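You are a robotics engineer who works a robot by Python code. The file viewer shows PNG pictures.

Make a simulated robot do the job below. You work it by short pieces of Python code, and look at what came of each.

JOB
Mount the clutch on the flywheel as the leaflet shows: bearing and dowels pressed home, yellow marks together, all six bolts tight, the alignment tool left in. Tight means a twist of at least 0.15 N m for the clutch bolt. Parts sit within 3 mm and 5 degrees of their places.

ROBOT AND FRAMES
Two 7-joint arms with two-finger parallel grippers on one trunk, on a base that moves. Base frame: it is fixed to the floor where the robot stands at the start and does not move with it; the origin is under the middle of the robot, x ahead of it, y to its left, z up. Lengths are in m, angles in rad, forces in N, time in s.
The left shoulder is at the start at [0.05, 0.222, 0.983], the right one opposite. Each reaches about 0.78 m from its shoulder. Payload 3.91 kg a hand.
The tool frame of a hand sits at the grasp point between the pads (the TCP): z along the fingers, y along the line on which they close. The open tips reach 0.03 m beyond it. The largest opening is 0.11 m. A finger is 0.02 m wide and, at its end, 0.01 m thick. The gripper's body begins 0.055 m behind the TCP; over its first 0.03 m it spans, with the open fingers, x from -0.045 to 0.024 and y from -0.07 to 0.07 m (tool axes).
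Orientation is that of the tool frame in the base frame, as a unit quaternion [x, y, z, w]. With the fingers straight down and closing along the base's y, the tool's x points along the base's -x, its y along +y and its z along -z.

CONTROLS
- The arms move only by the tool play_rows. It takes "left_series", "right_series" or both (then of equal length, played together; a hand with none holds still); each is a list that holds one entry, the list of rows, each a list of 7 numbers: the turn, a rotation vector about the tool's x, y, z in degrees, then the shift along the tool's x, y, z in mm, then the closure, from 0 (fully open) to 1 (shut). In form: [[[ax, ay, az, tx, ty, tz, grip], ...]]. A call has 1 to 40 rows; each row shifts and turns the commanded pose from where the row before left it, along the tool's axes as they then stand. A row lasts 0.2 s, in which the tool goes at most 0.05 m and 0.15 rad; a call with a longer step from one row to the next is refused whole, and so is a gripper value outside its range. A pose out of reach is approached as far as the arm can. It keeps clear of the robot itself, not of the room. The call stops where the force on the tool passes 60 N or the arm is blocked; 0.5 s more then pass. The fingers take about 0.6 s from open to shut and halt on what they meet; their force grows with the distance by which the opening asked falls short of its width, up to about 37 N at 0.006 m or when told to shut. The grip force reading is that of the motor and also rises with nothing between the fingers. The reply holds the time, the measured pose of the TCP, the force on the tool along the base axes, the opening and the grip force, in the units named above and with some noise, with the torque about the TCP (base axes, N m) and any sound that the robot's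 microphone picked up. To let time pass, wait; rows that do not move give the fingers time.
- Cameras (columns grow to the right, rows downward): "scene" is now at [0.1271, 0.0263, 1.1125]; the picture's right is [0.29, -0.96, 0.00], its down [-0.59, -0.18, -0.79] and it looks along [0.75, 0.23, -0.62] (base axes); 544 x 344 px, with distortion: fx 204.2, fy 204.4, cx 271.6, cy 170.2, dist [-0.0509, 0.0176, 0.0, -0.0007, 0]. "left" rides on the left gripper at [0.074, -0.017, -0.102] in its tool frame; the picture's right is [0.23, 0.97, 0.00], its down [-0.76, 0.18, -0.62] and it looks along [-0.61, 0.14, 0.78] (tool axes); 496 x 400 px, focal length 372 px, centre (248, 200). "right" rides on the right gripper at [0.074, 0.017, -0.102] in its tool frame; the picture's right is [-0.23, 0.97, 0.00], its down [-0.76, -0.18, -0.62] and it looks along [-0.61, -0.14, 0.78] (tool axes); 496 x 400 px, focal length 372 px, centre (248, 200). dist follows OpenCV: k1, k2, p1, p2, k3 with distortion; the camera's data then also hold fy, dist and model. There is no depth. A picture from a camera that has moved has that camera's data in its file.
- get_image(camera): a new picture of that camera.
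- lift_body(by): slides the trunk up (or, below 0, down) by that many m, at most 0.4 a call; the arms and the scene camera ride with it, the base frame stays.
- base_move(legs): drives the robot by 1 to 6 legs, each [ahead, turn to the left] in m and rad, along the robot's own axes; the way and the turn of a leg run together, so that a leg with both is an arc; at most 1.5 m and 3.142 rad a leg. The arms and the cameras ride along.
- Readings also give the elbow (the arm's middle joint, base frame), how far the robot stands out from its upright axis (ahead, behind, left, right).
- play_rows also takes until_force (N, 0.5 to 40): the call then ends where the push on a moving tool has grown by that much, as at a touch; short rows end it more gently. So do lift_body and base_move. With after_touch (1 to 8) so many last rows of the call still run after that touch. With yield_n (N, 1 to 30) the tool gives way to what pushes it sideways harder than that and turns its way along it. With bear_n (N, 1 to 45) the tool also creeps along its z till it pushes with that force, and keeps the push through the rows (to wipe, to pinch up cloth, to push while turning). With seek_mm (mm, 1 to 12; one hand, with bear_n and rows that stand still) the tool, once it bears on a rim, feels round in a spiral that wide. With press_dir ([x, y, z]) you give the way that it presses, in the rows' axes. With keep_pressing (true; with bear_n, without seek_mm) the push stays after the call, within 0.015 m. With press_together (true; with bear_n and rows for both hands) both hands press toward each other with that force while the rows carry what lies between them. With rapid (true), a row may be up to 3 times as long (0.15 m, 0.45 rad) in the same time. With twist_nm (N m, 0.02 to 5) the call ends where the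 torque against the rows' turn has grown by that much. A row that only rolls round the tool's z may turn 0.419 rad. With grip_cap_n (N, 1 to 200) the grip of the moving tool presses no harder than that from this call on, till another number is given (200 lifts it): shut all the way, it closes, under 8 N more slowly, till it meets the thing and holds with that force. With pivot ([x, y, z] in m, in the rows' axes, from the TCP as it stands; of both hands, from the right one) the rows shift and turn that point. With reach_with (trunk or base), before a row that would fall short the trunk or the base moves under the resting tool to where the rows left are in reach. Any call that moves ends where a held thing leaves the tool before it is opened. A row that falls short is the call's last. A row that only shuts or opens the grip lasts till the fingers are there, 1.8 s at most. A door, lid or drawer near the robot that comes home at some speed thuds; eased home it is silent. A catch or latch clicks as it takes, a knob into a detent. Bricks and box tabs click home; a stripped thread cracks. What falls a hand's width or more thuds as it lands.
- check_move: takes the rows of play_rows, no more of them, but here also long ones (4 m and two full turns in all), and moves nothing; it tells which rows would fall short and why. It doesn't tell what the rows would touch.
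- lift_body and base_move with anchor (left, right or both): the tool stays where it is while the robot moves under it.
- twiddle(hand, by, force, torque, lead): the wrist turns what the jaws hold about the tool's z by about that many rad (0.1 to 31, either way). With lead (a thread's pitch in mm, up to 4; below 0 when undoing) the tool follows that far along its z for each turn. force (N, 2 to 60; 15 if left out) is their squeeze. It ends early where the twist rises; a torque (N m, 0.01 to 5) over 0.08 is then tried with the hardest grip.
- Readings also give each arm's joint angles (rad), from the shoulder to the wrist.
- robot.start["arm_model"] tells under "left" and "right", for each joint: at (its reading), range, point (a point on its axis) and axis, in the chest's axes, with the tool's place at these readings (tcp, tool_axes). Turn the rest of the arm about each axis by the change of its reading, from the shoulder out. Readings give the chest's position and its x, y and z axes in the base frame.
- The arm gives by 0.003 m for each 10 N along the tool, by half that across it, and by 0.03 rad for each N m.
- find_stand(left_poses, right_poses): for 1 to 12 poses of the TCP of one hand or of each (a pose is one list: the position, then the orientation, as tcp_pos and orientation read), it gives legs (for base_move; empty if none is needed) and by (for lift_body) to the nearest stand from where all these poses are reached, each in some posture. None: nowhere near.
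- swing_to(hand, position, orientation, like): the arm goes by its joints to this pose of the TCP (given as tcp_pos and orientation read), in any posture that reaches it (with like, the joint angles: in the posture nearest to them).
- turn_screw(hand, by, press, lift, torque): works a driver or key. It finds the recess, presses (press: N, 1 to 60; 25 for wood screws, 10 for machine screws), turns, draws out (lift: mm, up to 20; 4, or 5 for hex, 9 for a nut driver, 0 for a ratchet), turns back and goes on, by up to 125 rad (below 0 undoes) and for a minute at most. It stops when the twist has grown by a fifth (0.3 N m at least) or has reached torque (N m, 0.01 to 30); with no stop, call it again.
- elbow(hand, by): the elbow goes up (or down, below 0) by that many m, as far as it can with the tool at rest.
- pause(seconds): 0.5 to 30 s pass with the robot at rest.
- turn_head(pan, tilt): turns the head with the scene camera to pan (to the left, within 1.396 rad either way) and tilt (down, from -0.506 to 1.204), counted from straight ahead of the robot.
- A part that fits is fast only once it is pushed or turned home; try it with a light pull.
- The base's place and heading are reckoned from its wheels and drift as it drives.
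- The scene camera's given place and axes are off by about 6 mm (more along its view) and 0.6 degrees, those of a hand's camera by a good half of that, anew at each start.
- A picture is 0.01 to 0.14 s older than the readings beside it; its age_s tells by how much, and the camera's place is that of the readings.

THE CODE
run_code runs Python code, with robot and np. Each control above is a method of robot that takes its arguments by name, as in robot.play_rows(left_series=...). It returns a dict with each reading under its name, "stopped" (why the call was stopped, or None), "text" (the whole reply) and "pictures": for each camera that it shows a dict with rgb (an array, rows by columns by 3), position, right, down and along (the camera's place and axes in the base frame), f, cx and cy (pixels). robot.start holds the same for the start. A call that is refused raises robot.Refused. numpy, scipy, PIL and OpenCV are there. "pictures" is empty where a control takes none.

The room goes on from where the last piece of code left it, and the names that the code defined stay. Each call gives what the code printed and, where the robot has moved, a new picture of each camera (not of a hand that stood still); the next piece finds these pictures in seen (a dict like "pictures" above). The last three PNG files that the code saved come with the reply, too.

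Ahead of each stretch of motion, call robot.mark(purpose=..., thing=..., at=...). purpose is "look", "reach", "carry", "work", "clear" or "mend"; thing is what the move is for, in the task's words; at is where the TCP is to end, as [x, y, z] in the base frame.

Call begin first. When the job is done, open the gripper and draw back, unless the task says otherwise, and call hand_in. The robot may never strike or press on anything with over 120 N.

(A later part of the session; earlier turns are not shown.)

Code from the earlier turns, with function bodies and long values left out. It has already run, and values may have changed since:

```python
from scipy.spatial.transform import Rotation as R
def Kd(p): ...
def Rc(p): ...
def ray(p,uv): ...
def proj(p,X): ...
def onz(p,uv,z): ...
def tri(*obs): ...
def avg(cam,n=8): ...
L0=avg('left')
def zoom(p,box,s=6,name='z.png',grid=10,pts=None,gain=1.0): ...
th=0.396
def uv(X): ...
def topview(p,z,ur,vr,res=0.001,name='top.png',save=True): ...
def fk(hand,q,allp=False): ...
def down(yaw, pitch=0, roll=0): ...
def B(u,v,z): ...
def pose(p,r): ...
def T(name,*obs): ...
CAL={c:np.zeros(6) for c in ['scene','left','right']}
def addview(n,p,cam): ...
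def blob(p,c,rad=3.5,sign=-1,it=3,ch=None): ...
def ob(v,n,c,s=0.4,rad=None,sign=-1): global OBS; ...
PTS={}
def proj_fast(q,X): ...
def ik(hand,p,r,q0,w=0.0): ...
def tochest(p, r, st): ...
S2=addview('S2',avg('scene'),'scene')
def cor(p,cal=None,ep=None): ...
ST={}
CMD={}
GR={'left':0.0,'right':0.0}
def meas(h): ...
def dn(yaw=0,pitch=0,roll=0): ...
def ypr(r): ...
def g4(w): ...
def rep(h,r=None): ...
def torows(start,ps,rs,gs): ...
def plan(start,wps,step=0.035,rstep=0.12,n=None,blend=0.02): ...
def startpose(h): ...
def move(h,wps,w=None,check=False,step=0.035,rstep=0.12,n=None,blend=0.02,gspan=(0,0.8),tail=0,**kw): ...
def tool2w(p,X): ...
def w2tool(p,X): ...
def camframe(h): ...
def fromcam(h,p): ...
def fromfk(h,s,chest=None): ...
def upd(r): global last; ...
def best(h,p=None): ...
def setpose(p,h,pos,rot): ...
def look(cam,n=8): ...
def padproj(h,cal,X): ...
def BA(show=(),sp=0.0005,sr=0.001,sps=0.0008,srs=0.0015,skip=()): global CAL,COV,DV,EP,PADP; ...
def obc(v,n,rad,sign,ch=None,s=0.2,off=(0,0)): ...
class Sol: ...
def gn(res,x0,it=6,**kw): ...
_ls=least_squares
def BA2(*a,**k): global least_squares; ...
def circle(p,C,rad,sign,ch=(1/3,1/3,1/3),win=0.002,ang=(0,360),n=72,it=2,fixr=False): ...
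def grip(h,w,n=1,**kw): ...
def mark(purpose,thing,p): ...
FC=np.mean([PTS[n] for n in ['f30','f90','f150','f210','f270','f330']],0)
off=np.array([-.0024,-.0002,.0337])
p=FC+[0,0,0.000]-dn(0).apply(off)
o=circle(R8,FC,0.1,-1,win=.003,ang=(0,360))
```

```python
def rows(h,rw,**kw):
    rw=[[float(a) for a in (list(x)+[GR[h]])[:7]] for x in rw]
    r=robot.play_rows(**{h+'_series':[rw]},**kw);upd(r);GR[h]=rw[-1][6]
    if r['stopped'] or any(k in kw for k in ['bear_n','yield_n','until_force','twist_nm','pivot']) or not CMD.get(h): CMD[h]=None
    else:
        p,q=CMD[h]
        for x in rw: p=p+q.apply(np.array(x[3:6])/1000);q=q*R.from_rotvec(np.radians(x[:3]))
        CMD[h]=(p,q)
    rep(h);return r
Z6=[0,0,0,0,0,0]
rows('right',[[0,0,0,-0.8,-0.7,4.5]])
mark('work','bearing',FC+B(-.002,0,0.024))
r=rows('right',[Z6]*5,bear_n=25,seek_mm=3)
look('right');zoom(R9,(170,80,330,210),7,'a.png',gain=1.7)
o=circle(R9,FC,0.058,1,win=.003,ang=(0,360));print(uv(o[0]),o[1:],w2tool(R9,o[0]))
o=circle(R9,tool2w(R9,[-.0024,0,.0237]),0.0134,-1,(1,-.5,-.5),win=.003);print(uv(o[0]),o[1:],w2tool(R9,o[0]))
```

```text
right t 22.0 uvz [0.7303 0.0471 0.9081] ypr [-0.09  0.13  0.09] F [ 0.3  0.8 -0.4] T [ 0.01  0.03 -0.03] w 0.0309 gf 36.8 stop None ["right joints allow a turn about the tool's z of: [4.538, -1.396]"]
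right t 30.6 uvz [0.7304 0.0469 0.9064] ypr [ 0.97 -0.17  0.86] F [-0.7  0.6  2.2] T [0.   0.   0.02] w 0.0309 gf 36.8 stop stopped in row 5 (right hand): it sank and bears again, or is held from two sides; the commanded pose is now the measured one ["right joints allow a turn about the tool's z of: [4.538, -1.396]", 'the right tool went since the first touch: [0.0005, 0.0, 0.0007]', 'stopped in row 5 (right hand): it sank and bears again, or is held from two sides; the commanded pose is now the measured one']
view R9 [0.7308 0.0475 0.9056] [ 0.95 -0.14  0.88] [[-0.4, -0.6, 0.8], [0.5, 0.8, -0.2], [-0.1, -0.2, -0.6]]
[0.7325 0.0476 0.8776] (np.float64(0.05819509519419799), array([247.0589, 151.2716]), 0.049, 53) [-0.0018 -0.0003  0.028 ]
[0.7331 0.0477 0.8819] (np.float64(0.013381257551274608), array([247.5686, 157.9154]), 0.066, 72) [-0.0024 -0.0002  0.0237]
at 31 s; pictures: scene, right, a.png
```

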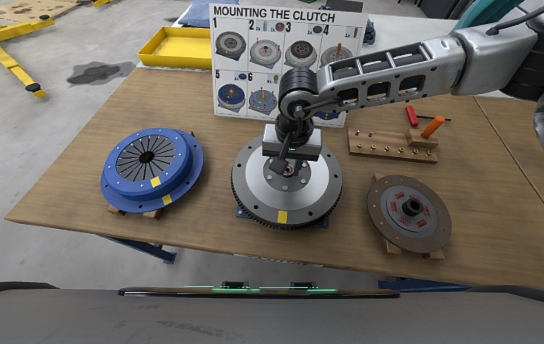

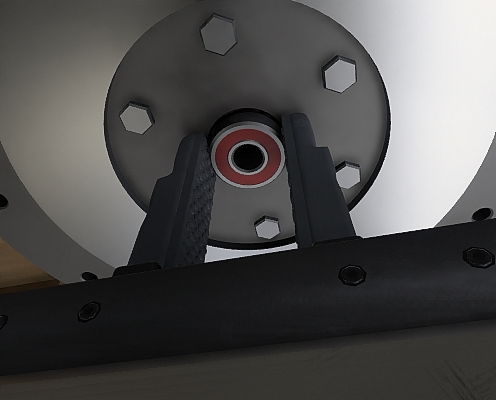

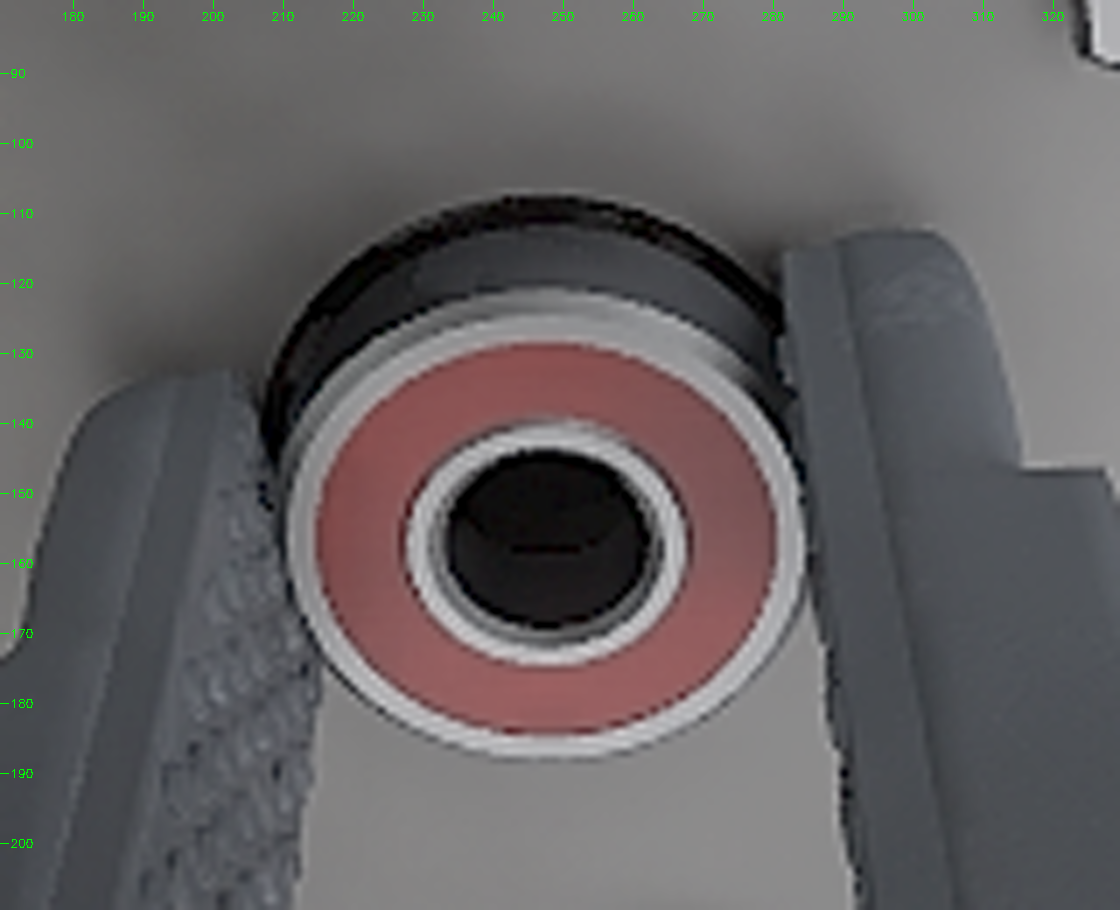

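```python
def coax(p,Cxy,pix):
    q=cor(p);d=ray(q,np.array(pix,float))
    def f(x):
        X=q['position']+d*((x[0]-q['position'][2])/d[:,2])[:,None];return (np.hypot(*(X[:,:2]-Cxy[:2]).T)-x[1])*1e3
    s=_ls(f,[0.87,0.016]);return s.x,np.round(s.fun,2)
C7=circle(R7,FC,0.058,1,win=.003,ang=(60,300))[0];C8=circle(R8,FC,0.058,1,win=.003)[0];C9=circle(R9,FC,0.058,1,win=.003)[0]
print('mouth R9',coax(R9,C9,[(247.5,107.7),(207,138),(212,125.5),(225,113),(270,112.5),(281,121.5)]))
print('mouth R7',coax(R7,C7,[(257,86.5),(229.3,110),(284.8,110),(236,95),(278,95.5)]))
print('inner R7',coax(R7,C7,[(257,97.2),(242.7,109),(271.6,110),(246,101.5),(267.5,101.5),(269.7,117.5)]))
print('floor R8',coax(R8,C8,[(250,235.5),(112.5,120),(381,120)]))
zoom(R9,(170,80,330,210),7,'a.png',gain=2.5)
look('scene');zoom(S3,(260,140,320,195),16,'b.png',gain=1.5)
for z in [0.872,0.868,0.864,0.86]: print(z,proj(cor(S2),[B(*uv(FC)[:2],z)+B(r_,0,0) for r_ in [0.017,0.016,0.009]]).ravel())
```

```text
mouth R9 (array([0.8726, 0.0173]), array([-0.27, -0.13, -0.2 , -0.09,  0.28,  0.42]))
mouth R7 (array([0.8719, 0.0171]), array([-0.04, -0.03,  0.02,  0.21, -0.16]))
inner R7 (array([0.8685, 0.0091]), array([-0.  , -0.17,  0.05,  0.15, -0.08,  0.05]))
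floor R8 (array([0.8724, 0.0582]), array([ 0.  , -0.01,  0.01]))
view S3
0.872 [287.27   165.8032 287.2334 166.1373 286.9745 168.4965]
0.868 [287.1554 166.6932 287.1189 167.0261 286.8608 169.3761]
0.864 [287.0423 167.5716 287.0058 167.9032 286.7486 170.244 ]
0.86 [286.9306 168.4384 286.8942 168.7687 286.6378 171.1004]
at 31 s; pictures: a.png, b.png
```

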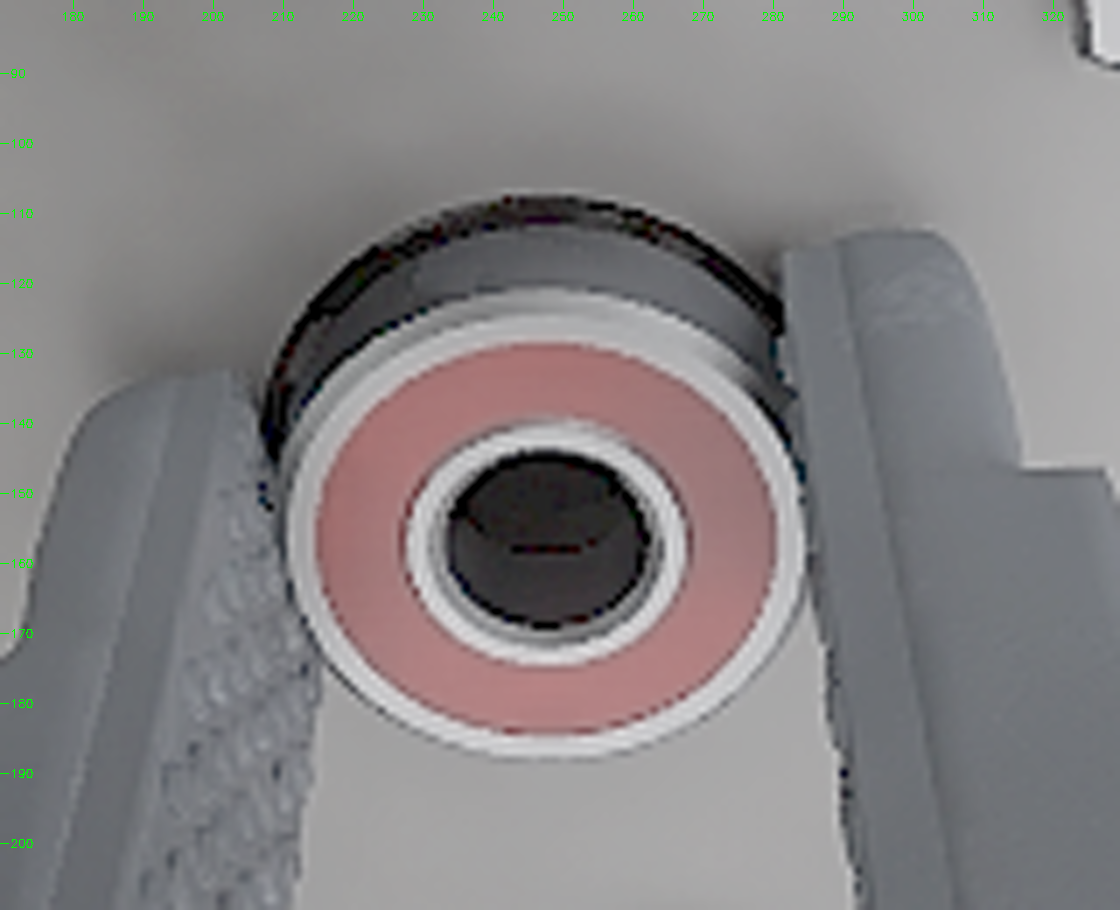

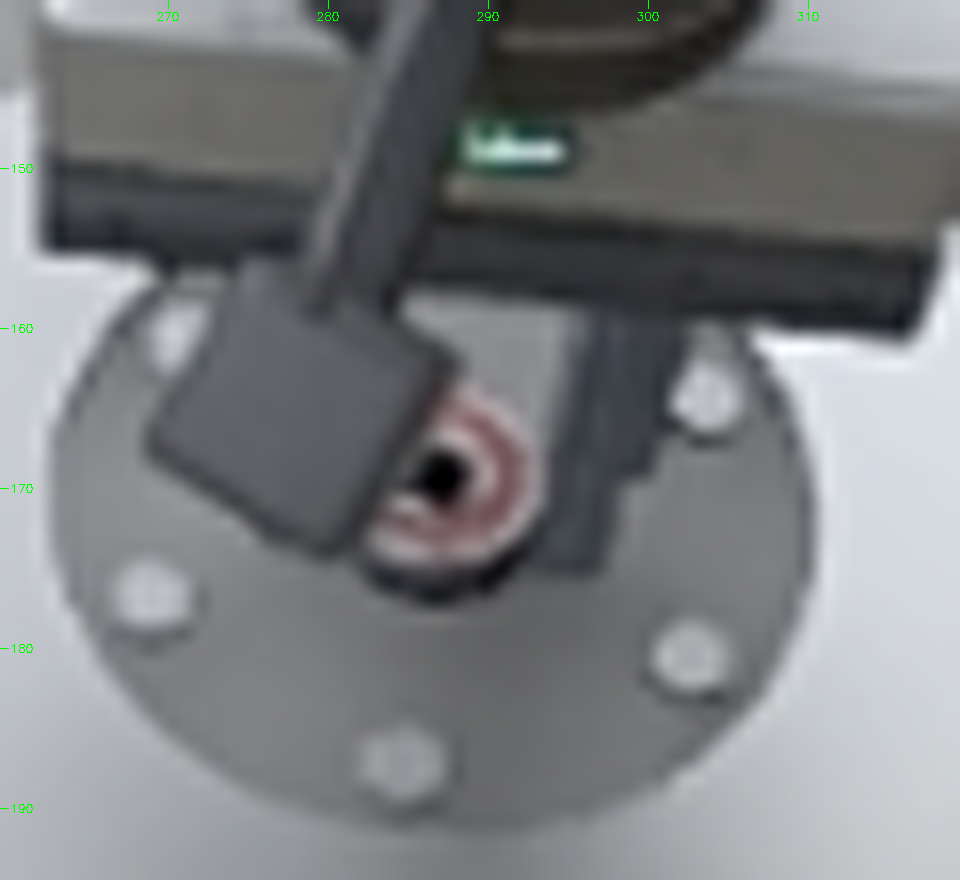

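```python
def delta(h,dp=(0,0,0),rot=None,frm=None):
    # one row: a shift dp in base axes, and a turn from the estimated orientation to rot
    q=frm if frm is not None else meas(h)[1]
    rv=np.zeros(3) if rot is None else np.degrees((q.inv()*rot).as_rotvec())
    return list(rv)+list(1000*q.inv().apply(np.array(dp,float)))
p9,q9=R9['tcp']
tgt=C9-dn(1).apply(off);dp=tgt-p9;dp[2]=0.0007;print(uv(dp))
r=rows('right',[delta('right',dp,dn(1),q9)]+[[0,0,0,0,0,2.5]]*4+[Z6]*2)
def brgcheck():
    p=look('right')
    o=circle(p,FC,0.058,1,win=.003);print(uv(o[0]),o[1:],w2tool(p,o[0]))
    o=circle(p,tool2w(p,[-.0024,0,.0237]),0.0134,-1,(1,-.5,-.5),win=.003);print(uv(o[0]),o[1:],w2tool(p,o[0]))
    zoom(p,(170,80,330,210),7,'a.png',gain=1.7)
brgcheck()
```

```text
[-0.0007  0.0003  0.0007]
right t 32.1 uvz [0.7313 0.0482 0.9047] ypr [ 0.96  0.11 -0.02] F [-1.7 -2.5 19.8] T [-0.07  0.22  0.03] w 0.0309 gf 37.1 stop None ["right joints allow a turn about the tool's z of: [4.538, -1.396]"]
view R10 [0.7308 0.0476 0.9047] [ 0.92  0.02 -0.03] [[0.5, 0.6, -0.0], [-0.4, -0.8, 0.6], [-0.1, 0.2, -0.6]]
[0.733  0.0474 0.8776] (np.float64(0.05816048029356669), array([247.4272, 153.0674]), 0.044, 52) [-0.0022 -0.0002  0.0271]
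[0.7332 0.0474 0.881 ] (np.float64(0.013399727007077105), array([247.4815, 157.9407]), 0.006, 72) [-0.0024 -0.0002  0.0237]
at 32 s; pictures: scene, a.png
```

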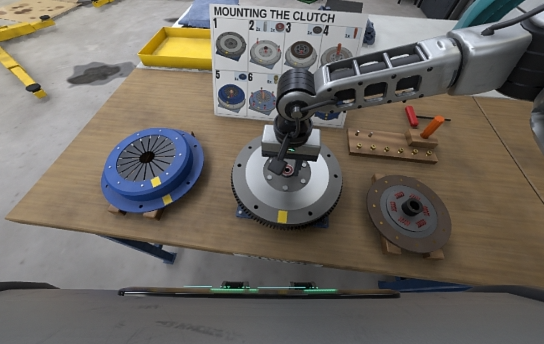

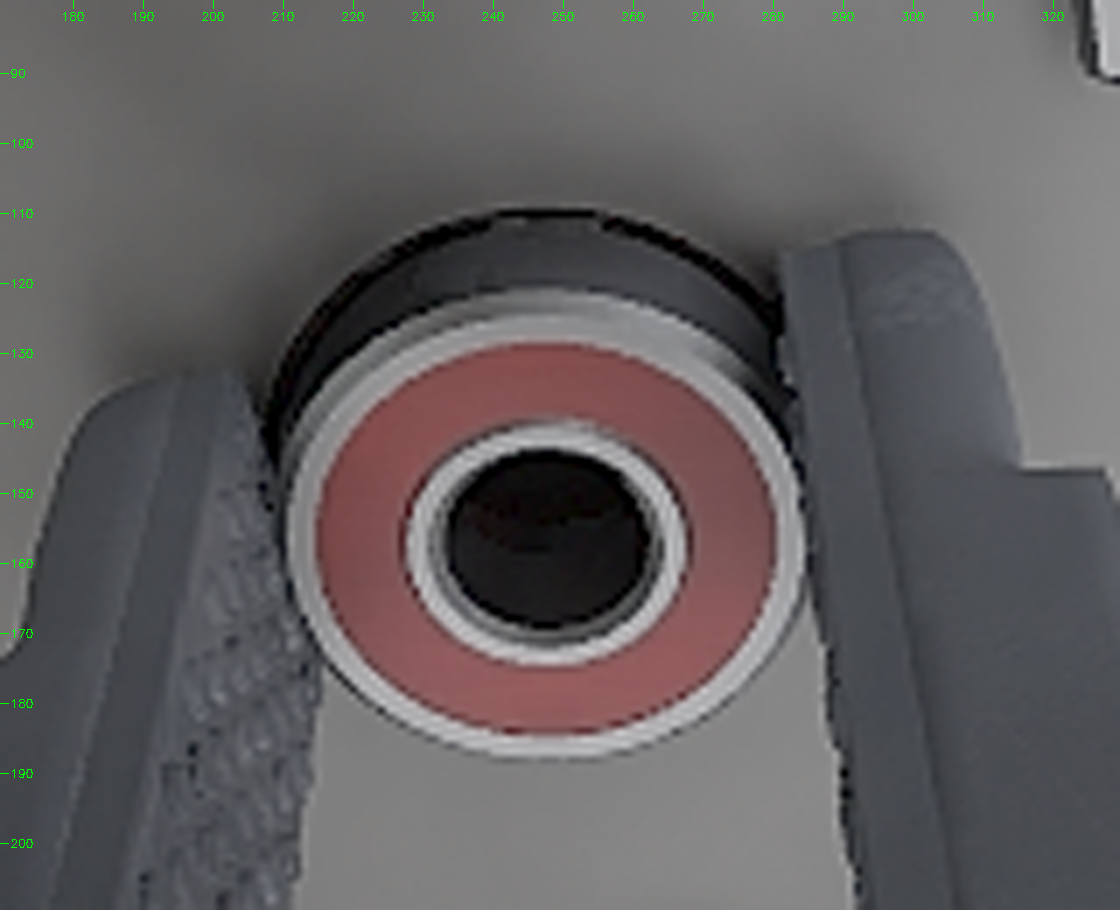

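```python
r=rows('right',[[0,0,0,0,0,2.5]]*3+[Z6]*2)
brgcheck()
```

```text
right t 33.2 uvz [0.7313 0.0482 0.9047] ypr [ 0.96  0.11 -0.02] F [-3.  -8.1 37.7] T [-0.12  0.32  0.02] w 0.0309 gf 36.5 stop None ["right joints allow a turn about the tool's z of: [4.538, -1.396]"]
view R11 [0.731  0.0476 0.905 ] [ 0.92  0.04 -0.05] [[0.2, 0.5, -0.3], [-0.7, -0.8, 0.3], [0.4, 0.2, -0.0]]
[0.7334 0.0473 0.8776] (np.float64(0.058282344454917125), array([247.3916, 153.0659]), 0.042, 53) [-0.0023 -0.0003  0.0274]
[0.7335 0.0474 0.8813] (np.float64(0.013409093775175737), array([247.4646, 157.946 ]), 0.01, 72) [-0.0024 -0.0002  0.0237]
at 33 s; pictures: scene, a.png
```

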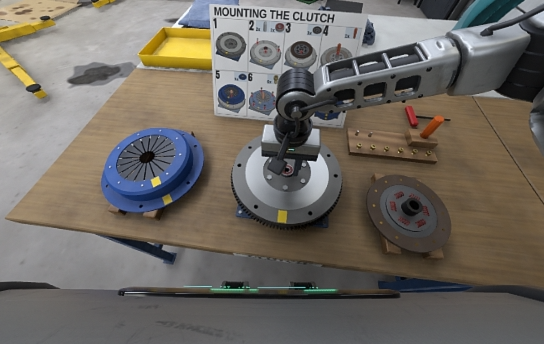

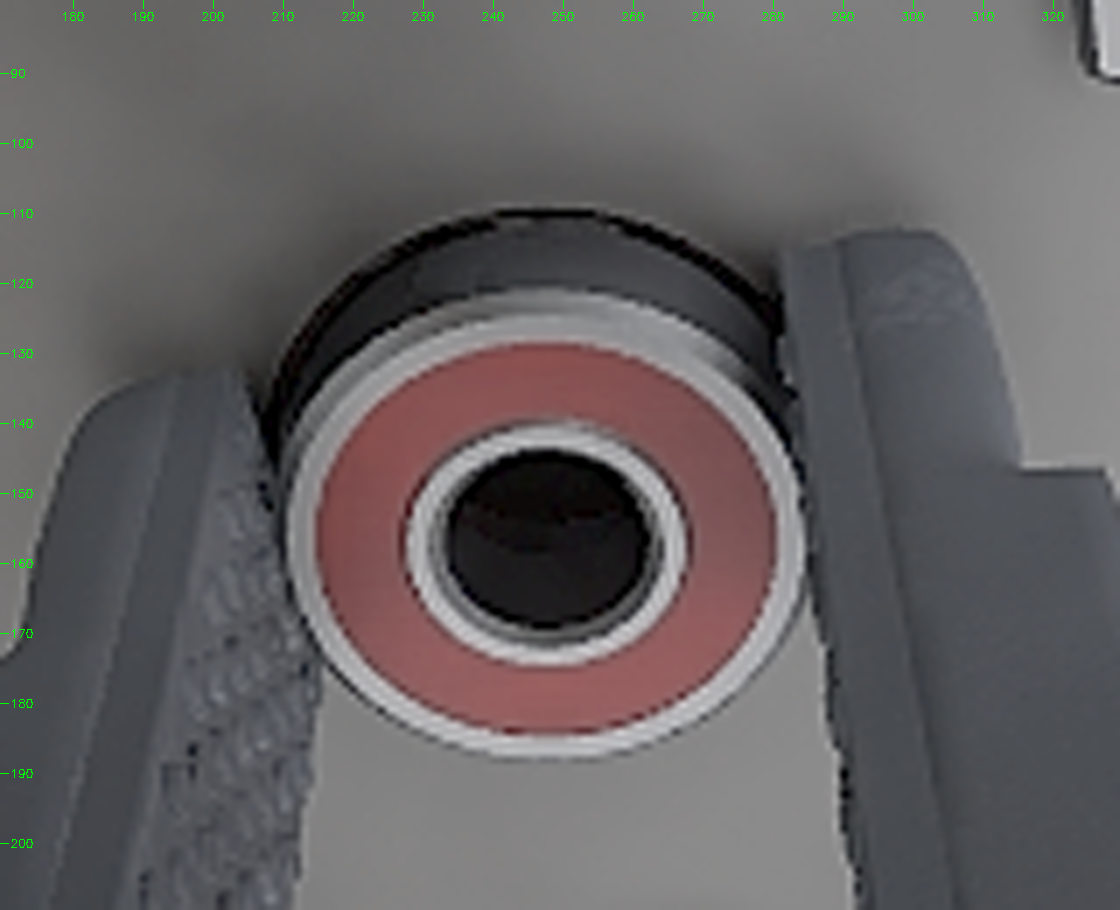

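```python
Cb=circle(R11,tool2w(R11,[-.0024,0,.0237]),0.0134,-1,(1,-.5,-.5),win=.003)[0]
def ring(C,r,z,n=90,ang=(0,360)):
    a=np.radians(np.linspace(*ang,n,endpoint=False))+th;return np.c_[C[0]+r*np.cos(a),C[1]+r*np.sin(a),z+0*a]
q=cor(R11)
for r_ in [0.015,0.016,0.017]:
    print(r_,[(z,np.round([proj(q,ring(Cb,r_,Cb[2]+z/1000,360))[:,1].min(),proj(q,ring(Cb,r_,Cb[2]+z/1000,360))[:,0].min(),proj(q,ring(Cb,r_,Cb[2]+z/1000,360))[:,0].max()],1).tolist()) for z in [0.5,0,-1,-7,-8,-9,-10]])
print([(z,np.round(proj(q,ring(Cb,0.006,Cb[2]+z/1000,360))[:,1].max(),1)) for z in [0,-1,-7,-8,-9,-10]])
for v in [R7,R8,R11]: print(np.round(v['rgb'][104:190,246:250].mean((1,2))).astype(int).tolist())
print(padproj('right',CAL['right'],[[.01,-.016,.03],[.01,.016,.03],[.01,.016,.032]]))
zoom(R8,(170,80,330,210),7,'a.png',gain=2.2)
zoom(L0,(280,240,325,272),22,'b.png',gain=1.5,grid=5)
zoom(S2,(275,160,300,182),36,'c.png',gain=1.5,grid=5)
```

```text
0.015 [(0.5, [125.2, 210.6, 284.4]), (0, [124.6, 210.7, 284.3]), (-1, [123.4, 210.9, 284.1]), (-7, [116.4, 212.1, 283.1]), (-8, [115.3, 212.3, 283.0]), (-9, [114.2, 212.5, 282.8]), (-10, [113.1, 212.7, 282.7])]
0.016 [(0.5, [122.8, 208.1, 286.8]), (0, [122.2, 208.2, 286.7]), (-1, [121.0, 208.5, 286.6]), (-7, [114.1, 209.8, 285.5]), (-8, [113.0, 210.0, 285.3]), (-9, [111.9, 210.2, 285.2]), (-10, [110.8, 210.4, 285.0])]
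0.017 [(0.5, [120.4, 205.7, 289.3]), (0, [119.8, 205.8, 289.2]), (-1, [118.6, 206.0, 289.0]), (-7, [111.7, 207.4, 287.9]), (-8, [110.6, 207.6, 287.7]), (-9, [109.6, 207.8, 287.5]), (-10, [108.5, 208.0, 287.4])]
[(0, np.float64(170.2)), (-1, np.float64(168.8)), (-7, np.float64(161.1)), (-8, np.float64(159.9)), (-9, np.float64(158.6)), (-10, np.float64(157.4))]
[98, 98, 97, 97, 98, 97, 97, 104, 64, 58, 60, 60, 60, 60, 60, 59, 56, 75, 89, 86, 79, 122, 120, 121, 123, 57, 65, 68, 67, 67, 68, 67, 69, 68, 69, 72, 67, 144, 147, 140, 58, 117, 110, 109, 109, 109, 109, 109, 110, 110, 110, 111, 111, 111, 126, 57, 37, 43, 44, 44, 44, 45, 45, 45, 44, 32, 126, 105, 118, 175, 182, 71, 86, 88, 88, 85, 86, 83, 83, 82, 66, 141, 167, 172, 109, 46]
[41, 1, 37, 32, 30, 31, 31, 30, 28, 28, 31, 31, 31, 32, 32, 32, 26, 62, 80, 75, 70, 98, 97, 98, 100, 44, 52, 54, 53, 53, 54, 54, 55, 55, 55, 59, 56, 117, 123, 124, 12, 0, 1, 1, 1, 9, 8, 7, 2, 20, 81, 72, 71, 72, 84, 30, 1, 4, 5, 5, 6, 8, 9, 9, 9, 0, 69, 50, 73, 147, 147, 54, 66, 68, 69, 67, 67, 64, 64, 65, 51, 111, 137, 141, 76, 82]
[46, 44, 43, 43, 45, 39, 0, 13, 18, 18, 19, 20, 22, 24, 25, 26, 20, 55, 73, 68, 62, 101, 98, 99, 101, 45, 53, 55, 54, 53, 55, 55, 56, 55, 55, 59, 55, 118, 124, 125, 8, 0, 2, 2, 2, 2, 1, 1, 1, 1, 1, 3, 3, 3, 2, 5, 5, 6, 6, 6, 7, 7, 7, 7, 6, 0, 51, 33, 65, 151, 148, 54, 67, 69, 69, 67, 68, 65, 65, 66, 52, 112, 138, 142, 75, 83]
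[[203.0774 131.6586]
 [280.5577 115.6742]
 [280.2506 113.4449]]
at 33 s; pictures: a.png, b.png, c.png
```

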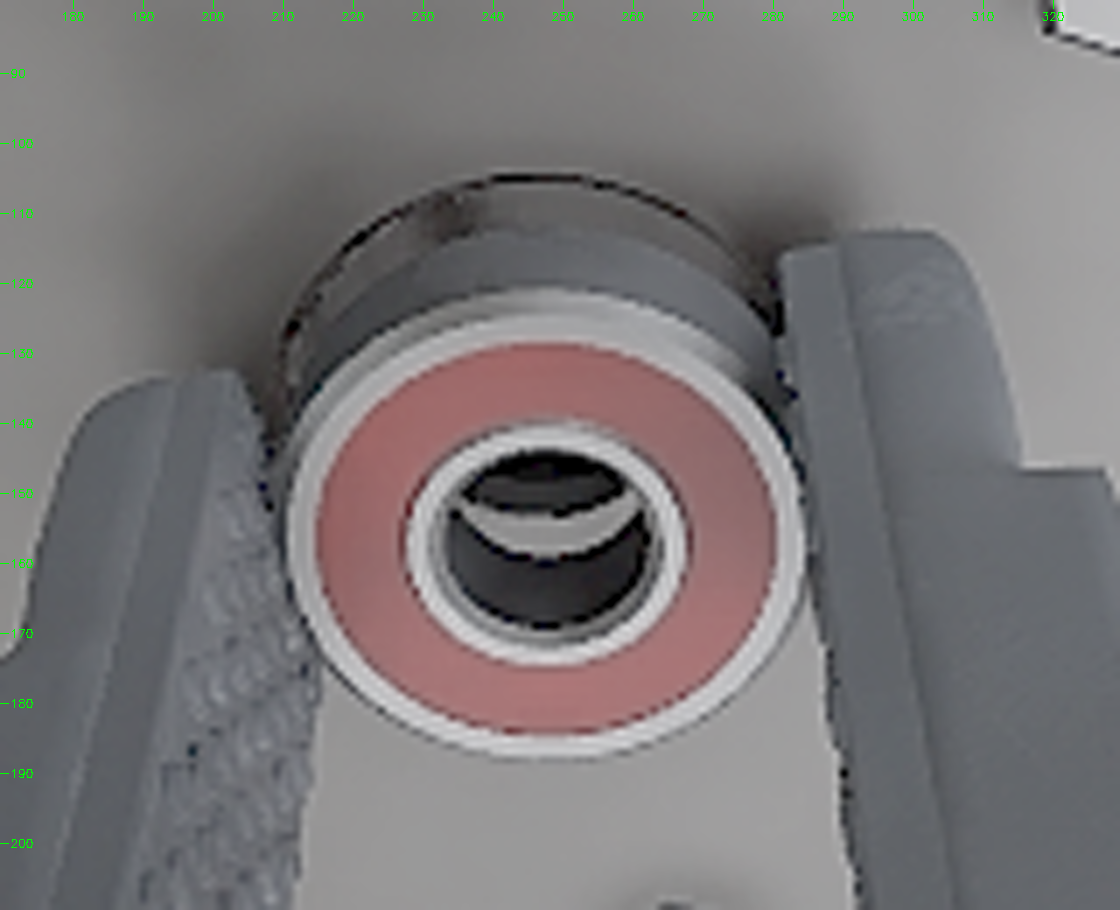

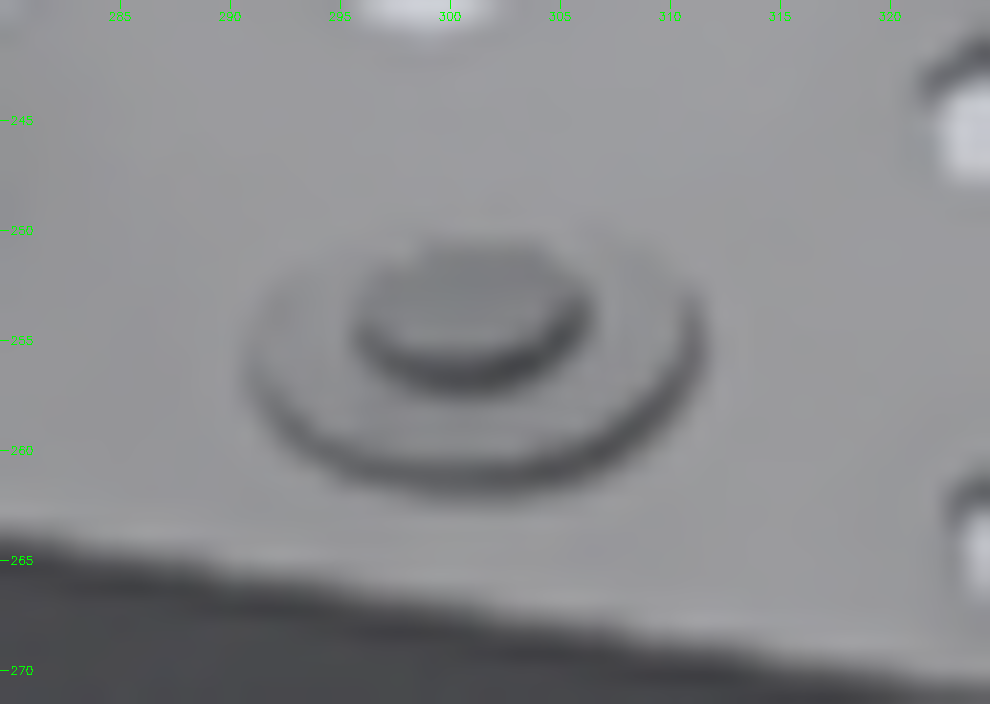

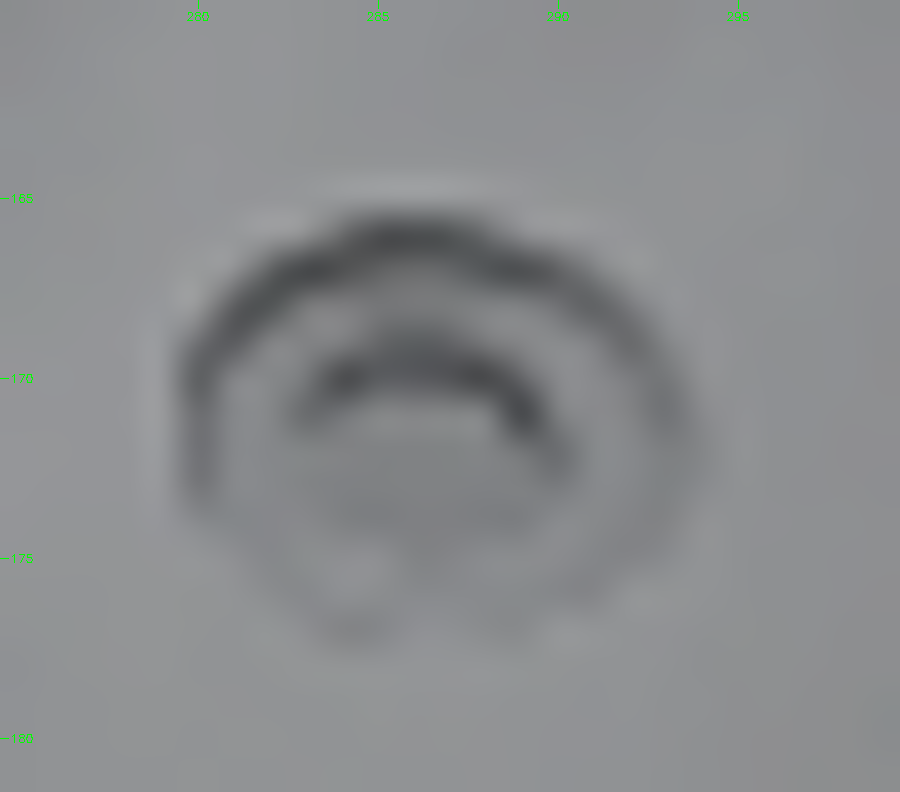

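```python
r=rows('right',[[0,0,0,0.3,-1.0,2.5],[0,0,0,0.2,-0.7,2.5]]+[Z6]*3)
brgcheck()
```

```text
right t 34.3 uvz [0.7313 0.0482 0.9047] ypr [0.96 0.25 0.07] F [-2.  -4.7 50. ] T [-0.3   0.42  0.  ] w 0.0309 gf 36.8 stop None ["right joints allow a turn about the tool's z of: [4.538, -1.396]"]
view R12 [0.7305 0.0477 0.905 ] [0.9  0.16 0.05] [[0.8, 0.5, -0.3], [-0.5, -0.2, -0.6], [-0.3, -0.3, 0.9]]
[0.7329 0.0475 0.8776] (np.float64(0.05829247477481611), array([247.4936, 153.1002]), 0.048, 52) [-0.0024 -0.0002  0.0274]
[0.7329 0.0475 0.8813] (np.float64(0.013409665149652188), array([247.4946, 157.943 ]), 0.006, 72) [-0.0024 -0.0002  0.0237]
at 34 s; pictures: scene, a.png
```

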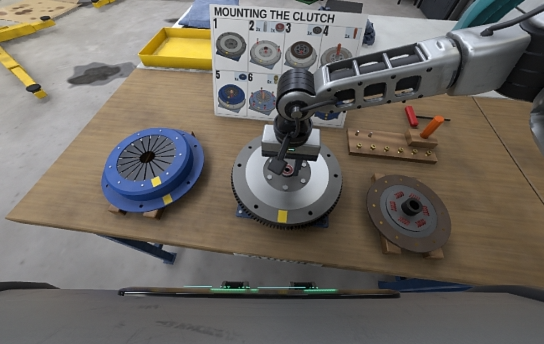

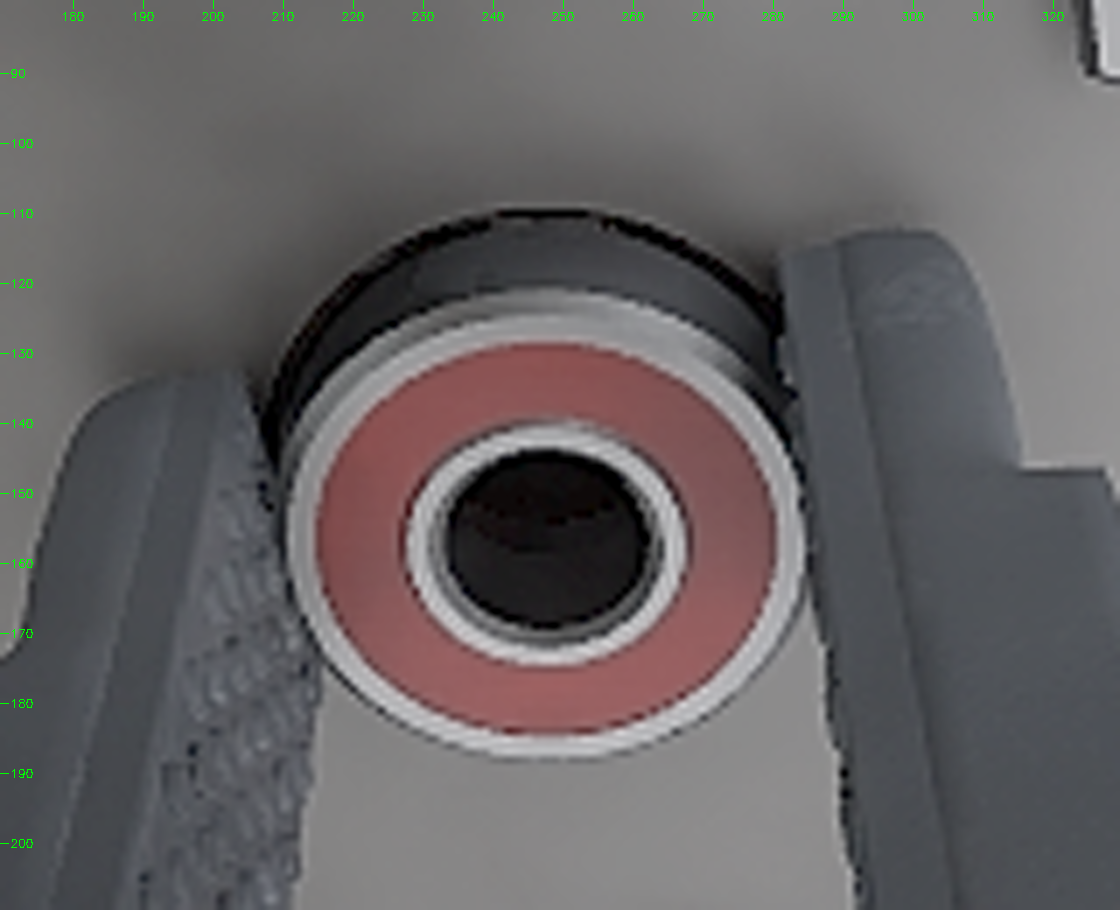

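```python
r=rows('right',[[0,0,0,0,0.5,-10],[0,0,0,0,0.5,-10.5],Z6])
r=rows('right',[Z6+[g4(0.040)],[0,0,0,-1,0,-5,g4(.040)],[0,0,0,-1.4,0,-6,g4(.040)]])
p=look('right')
C=circle(p,FC,0.058,1,win=.003);print(uv(C[0]),C[1:],w2tool(p,C[0]))
def brgz(p,C):
    o=circle(p,C+[0,0,0.003],0.0134,-1,(1,-.5,-.5),win=.003);q=cor(p);d=ray(q,o[2]);t=((C-q['position'])[:2]@d[:2])/(d[:2]@d[:2]);X=q['position']+t*d
    print('bearing top above face',uv(X-C),o[1]*(X[2]-q['position'][2])/(o[0][2]-q['position'][2]))
brgz(p,C[0]);zoom(p,(170,80,330,210),7,'a.png',gain=1.7)
```

```text
right t 35.1 uvz [0.7311 0.0479 0.9047] ypr [0.96 0.14 0.09] F [0.3 1.2 0. ] T [0.09 0.03 0.04] w 0.0309 gf 36.9 stop None ["right joints allow a turn about the tool's z of: [4.538, -1.396]"]
right t 36.2 uvz [0.7318 0.0473 0.9153] ypr [ 0.96  0.15 -0.38] F [-0.7  0.5 -0.1] T [-0.01 -0.02 -0.03] w 0.0397 gf 0.0 stop None ["right joints allow a turn about the tool's z of: [4.538, -1.396]"]
view R13 [0.7315 0.0477 0.9151] [ 0.9   0.12 -0.39] [[0.3, -0.4, 0.2], [0.6, 0.4, 0.0], [-1.0, -0.0, -0.2]]
[0.733  0.0477 0.8776] (np.float64(0.05849370727104784), array([248.4522, 139.0005]), 0.008, 52) [-0.0014  0.0003  0.0375]
bearing top above face [-0.     -0.0001  0.0021] 0.013478425045479659
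at 36 s; pictures: scene, right, left, a.png
```

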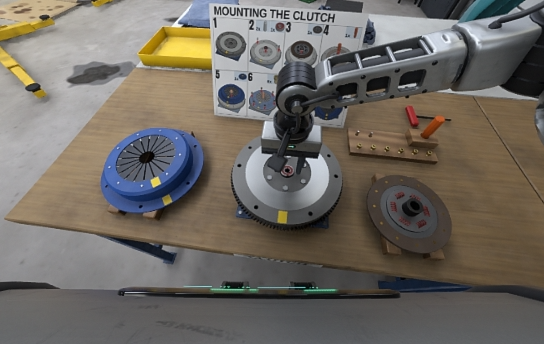

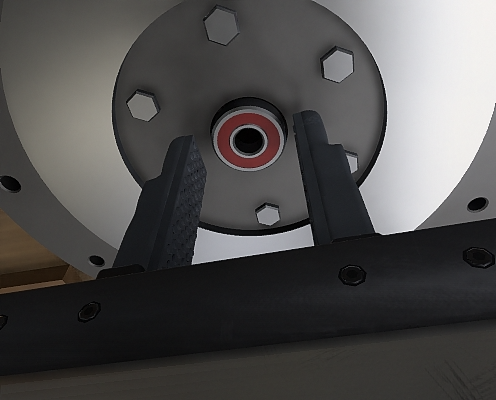

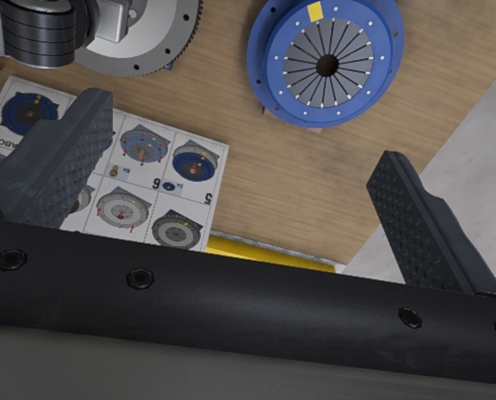

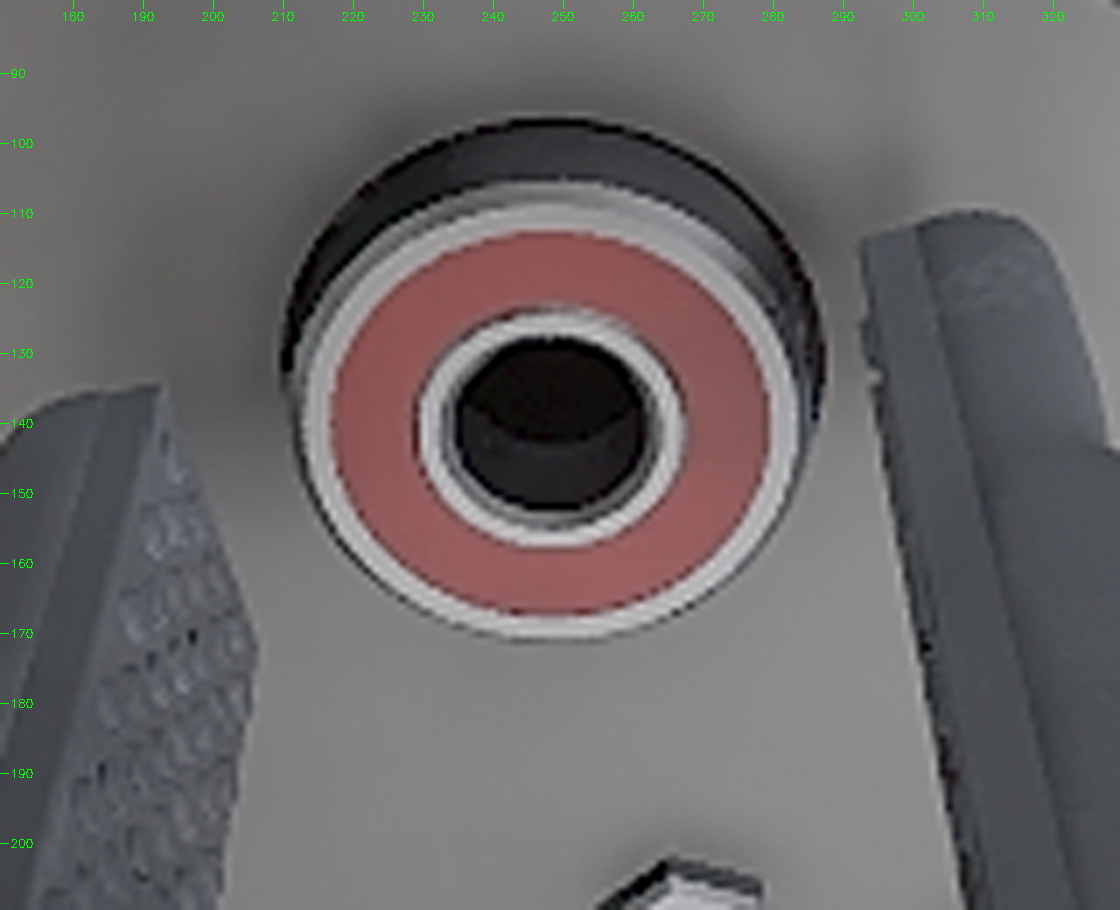

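```python
g=g4(0.014)
r=rows('right',[[0,0,0,-1.2,0.2,0,g],Z6+[g]])
r=rows('right',[[0,0,0,0,0,3]]*3+[Z6]*2)
p=look('right');C=circle(p,FC,0.058,1,win=.003);print(uv(C[0]),C[1:],w2tool(p,C[0]));zoom(p,(170,80,330,210),7,'a.png',gain=1.7)
r=rows('right',[[0,0,0,0,-.3,3]]*4+[Z6]*2)
p=look('right');C=circle(p,FC,0.058,1,win=.003);print(uv(C[0]),C[1:],w2tool(p,C[0]));zoom(p,(170,80,330,210),7,'b.png',gain=1.7)
```

```text
right t 36.7 uvz [0.7335 0.0475 0.9152] ypr [ 0.96  0.15 -0.38] F [-0.5  0.1  0.2] T [ 0.02  0.04 -0.03] w 0.0137 gf 0.1 stop None ["right joints allow a turn about the tool's z of: [4.538, -1.396]"]
right t 37.8 uvz [0.7334 0.0487 0.9106] ypr [ 0.96  0.2  -0.16] F [-0.9 -1.1 11.5] T [0.11 0.13 0.04] w 0.0134 gf 0.0 stop None ["right joints allow a turn about the tool's z of: [4.538, -1.396]", 'heard: snap']
view R14 [0.7341 0.0487 0.9108] [ 0.95  0.16 -0.11] [[-0.7, -0.0, -0.2], [-0.8, -0.2, -0.2], [1.5, 0.2, 0.4]]
[0.7332 0.0478 0.8776] (np.float64(0.05818019322217651), array([244.4585, 139.5922]), 0.034, 48) [ 0.001  -0.0008  0.0332]
right t 39.1 uvz [0.7335 0.0485 0.9106] ypr [0.96 0.05 0.22] F [-0.8 -2.4 37.7] T [-0.23  0.25 -0.02] w 0.0134 gf 0.1 stop None ["right joints allow a turn about the tool's z of: [4.538, -1.396]"]
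view R15 [0.7334 0.0481 0.9112] [1.   0.04 0.15] [[0.1, 0.4, -0.6], [-0.4, -0.2, 1.1], [0.3, -0.3, -0.5]]
[0.7327 0.0473 0.8776] (np.float64(0.05835755495791818), array([244.5339, 139.5837]), 0.037, 48) [ 0.0007 -0.0009  0.0337]
at 39 s; pictures: scene, right, a.png, b.png
```

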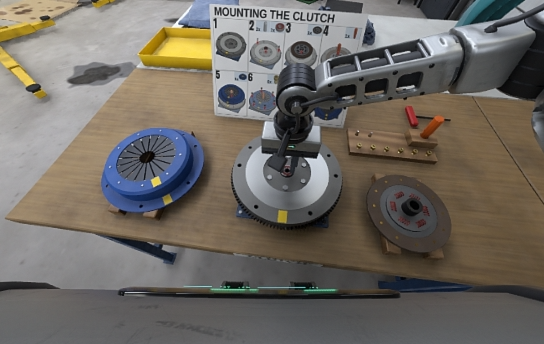

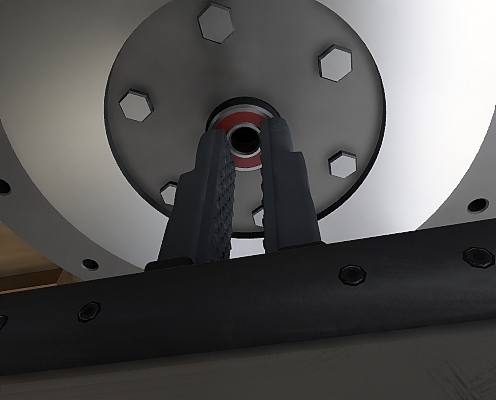

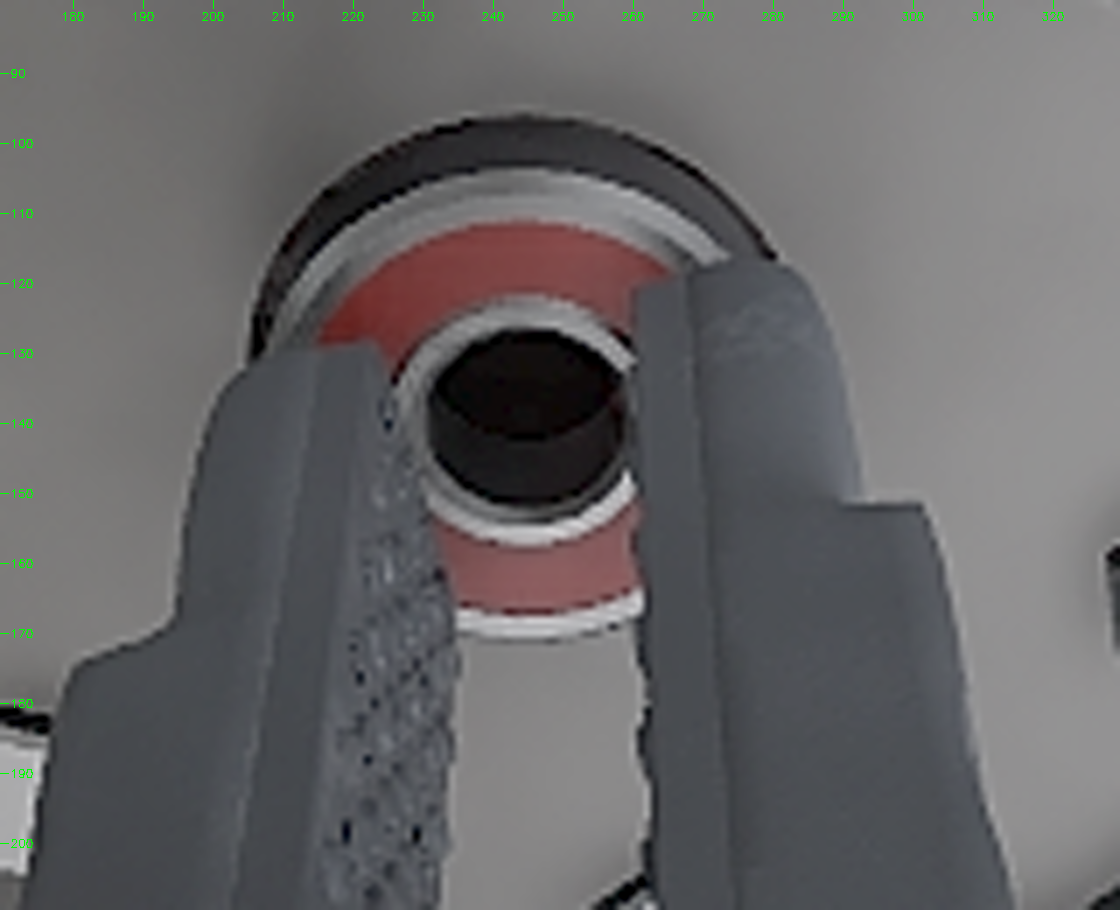

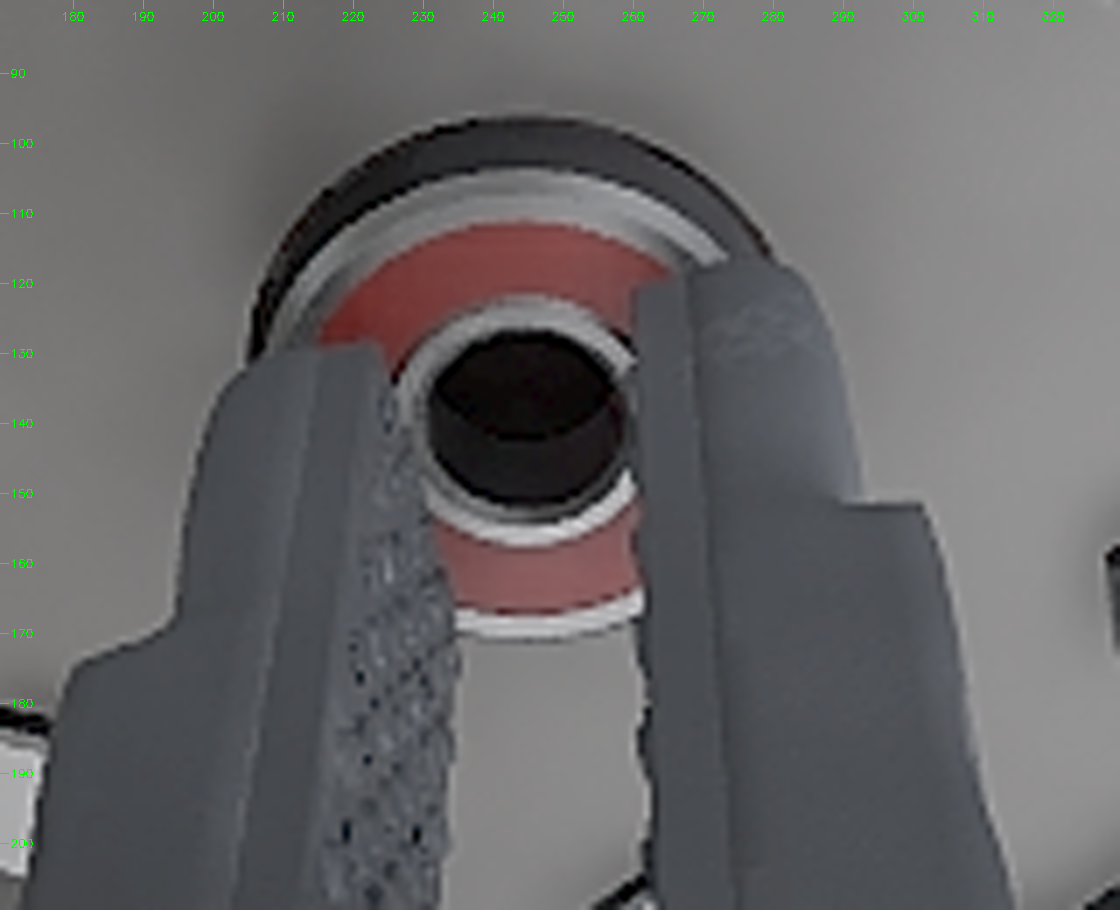

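```python
TIP=0.0317
d=PTS['dw1'];print(uv(d),uv(PTS['dw2']))
mark('reach','dowel',d+[0,0,0.024])
# the command is still 15 mm under the real pose: start from there
CMD['right']=(R15['tcp'][0]+B(0,-0.001,-0.0165),dn(0.95,0.12,-0.3))
move('right',[(B(0.738,0.04,0.955),dn(0)),(d+B(-0.03,0.03,0.10),dn(-10)),(d+[0,0,0.055],dn(-10))],w=0.026,gspan=(0.3,0.8))
p=look('right');zoom(p,(0,0,496,300),2.6,'a.png',grid=20,pts=proj(cor(p),np.array(list(PTS.values()))))
zoom(p,(150,80,290,160),9,'b.png',pts=proj(cor(p),np.array(list(PTS.values()))),gain=1.3)
```

```text
[ 0.9182 -0.1517  0.8485] [ 0.9192 -0.1917  0.8481]
right t 41.9 uvz [ 0.9173 -0.1519  0.902 ] ypr [-10.06  -0.13  -0.1 ] F [ 0.3 -0.6 -0.5] T [-0.02 -0.02  0.01] w 0.0248 gf 0.1 stop None ["right joints allow a turn about the tool's z of: [5.236, -0.698]"]
   err mm [-0.9 -0.2 -1.5] deg 0.17 q [1.557, 0.7, -1.868, 1.293, -1.494, 1.276, -2.262]
view R16 [ 0.9173 -0.1525  0.9016] [-9.99 -0.15 -0.04] [[0.1, 0.6, 0.4], [-0.0, -1.3, 0.5], [-0.0, 0.6, -0.9]]
at 42 s; pictures: scene, right, a.png, b.png
```

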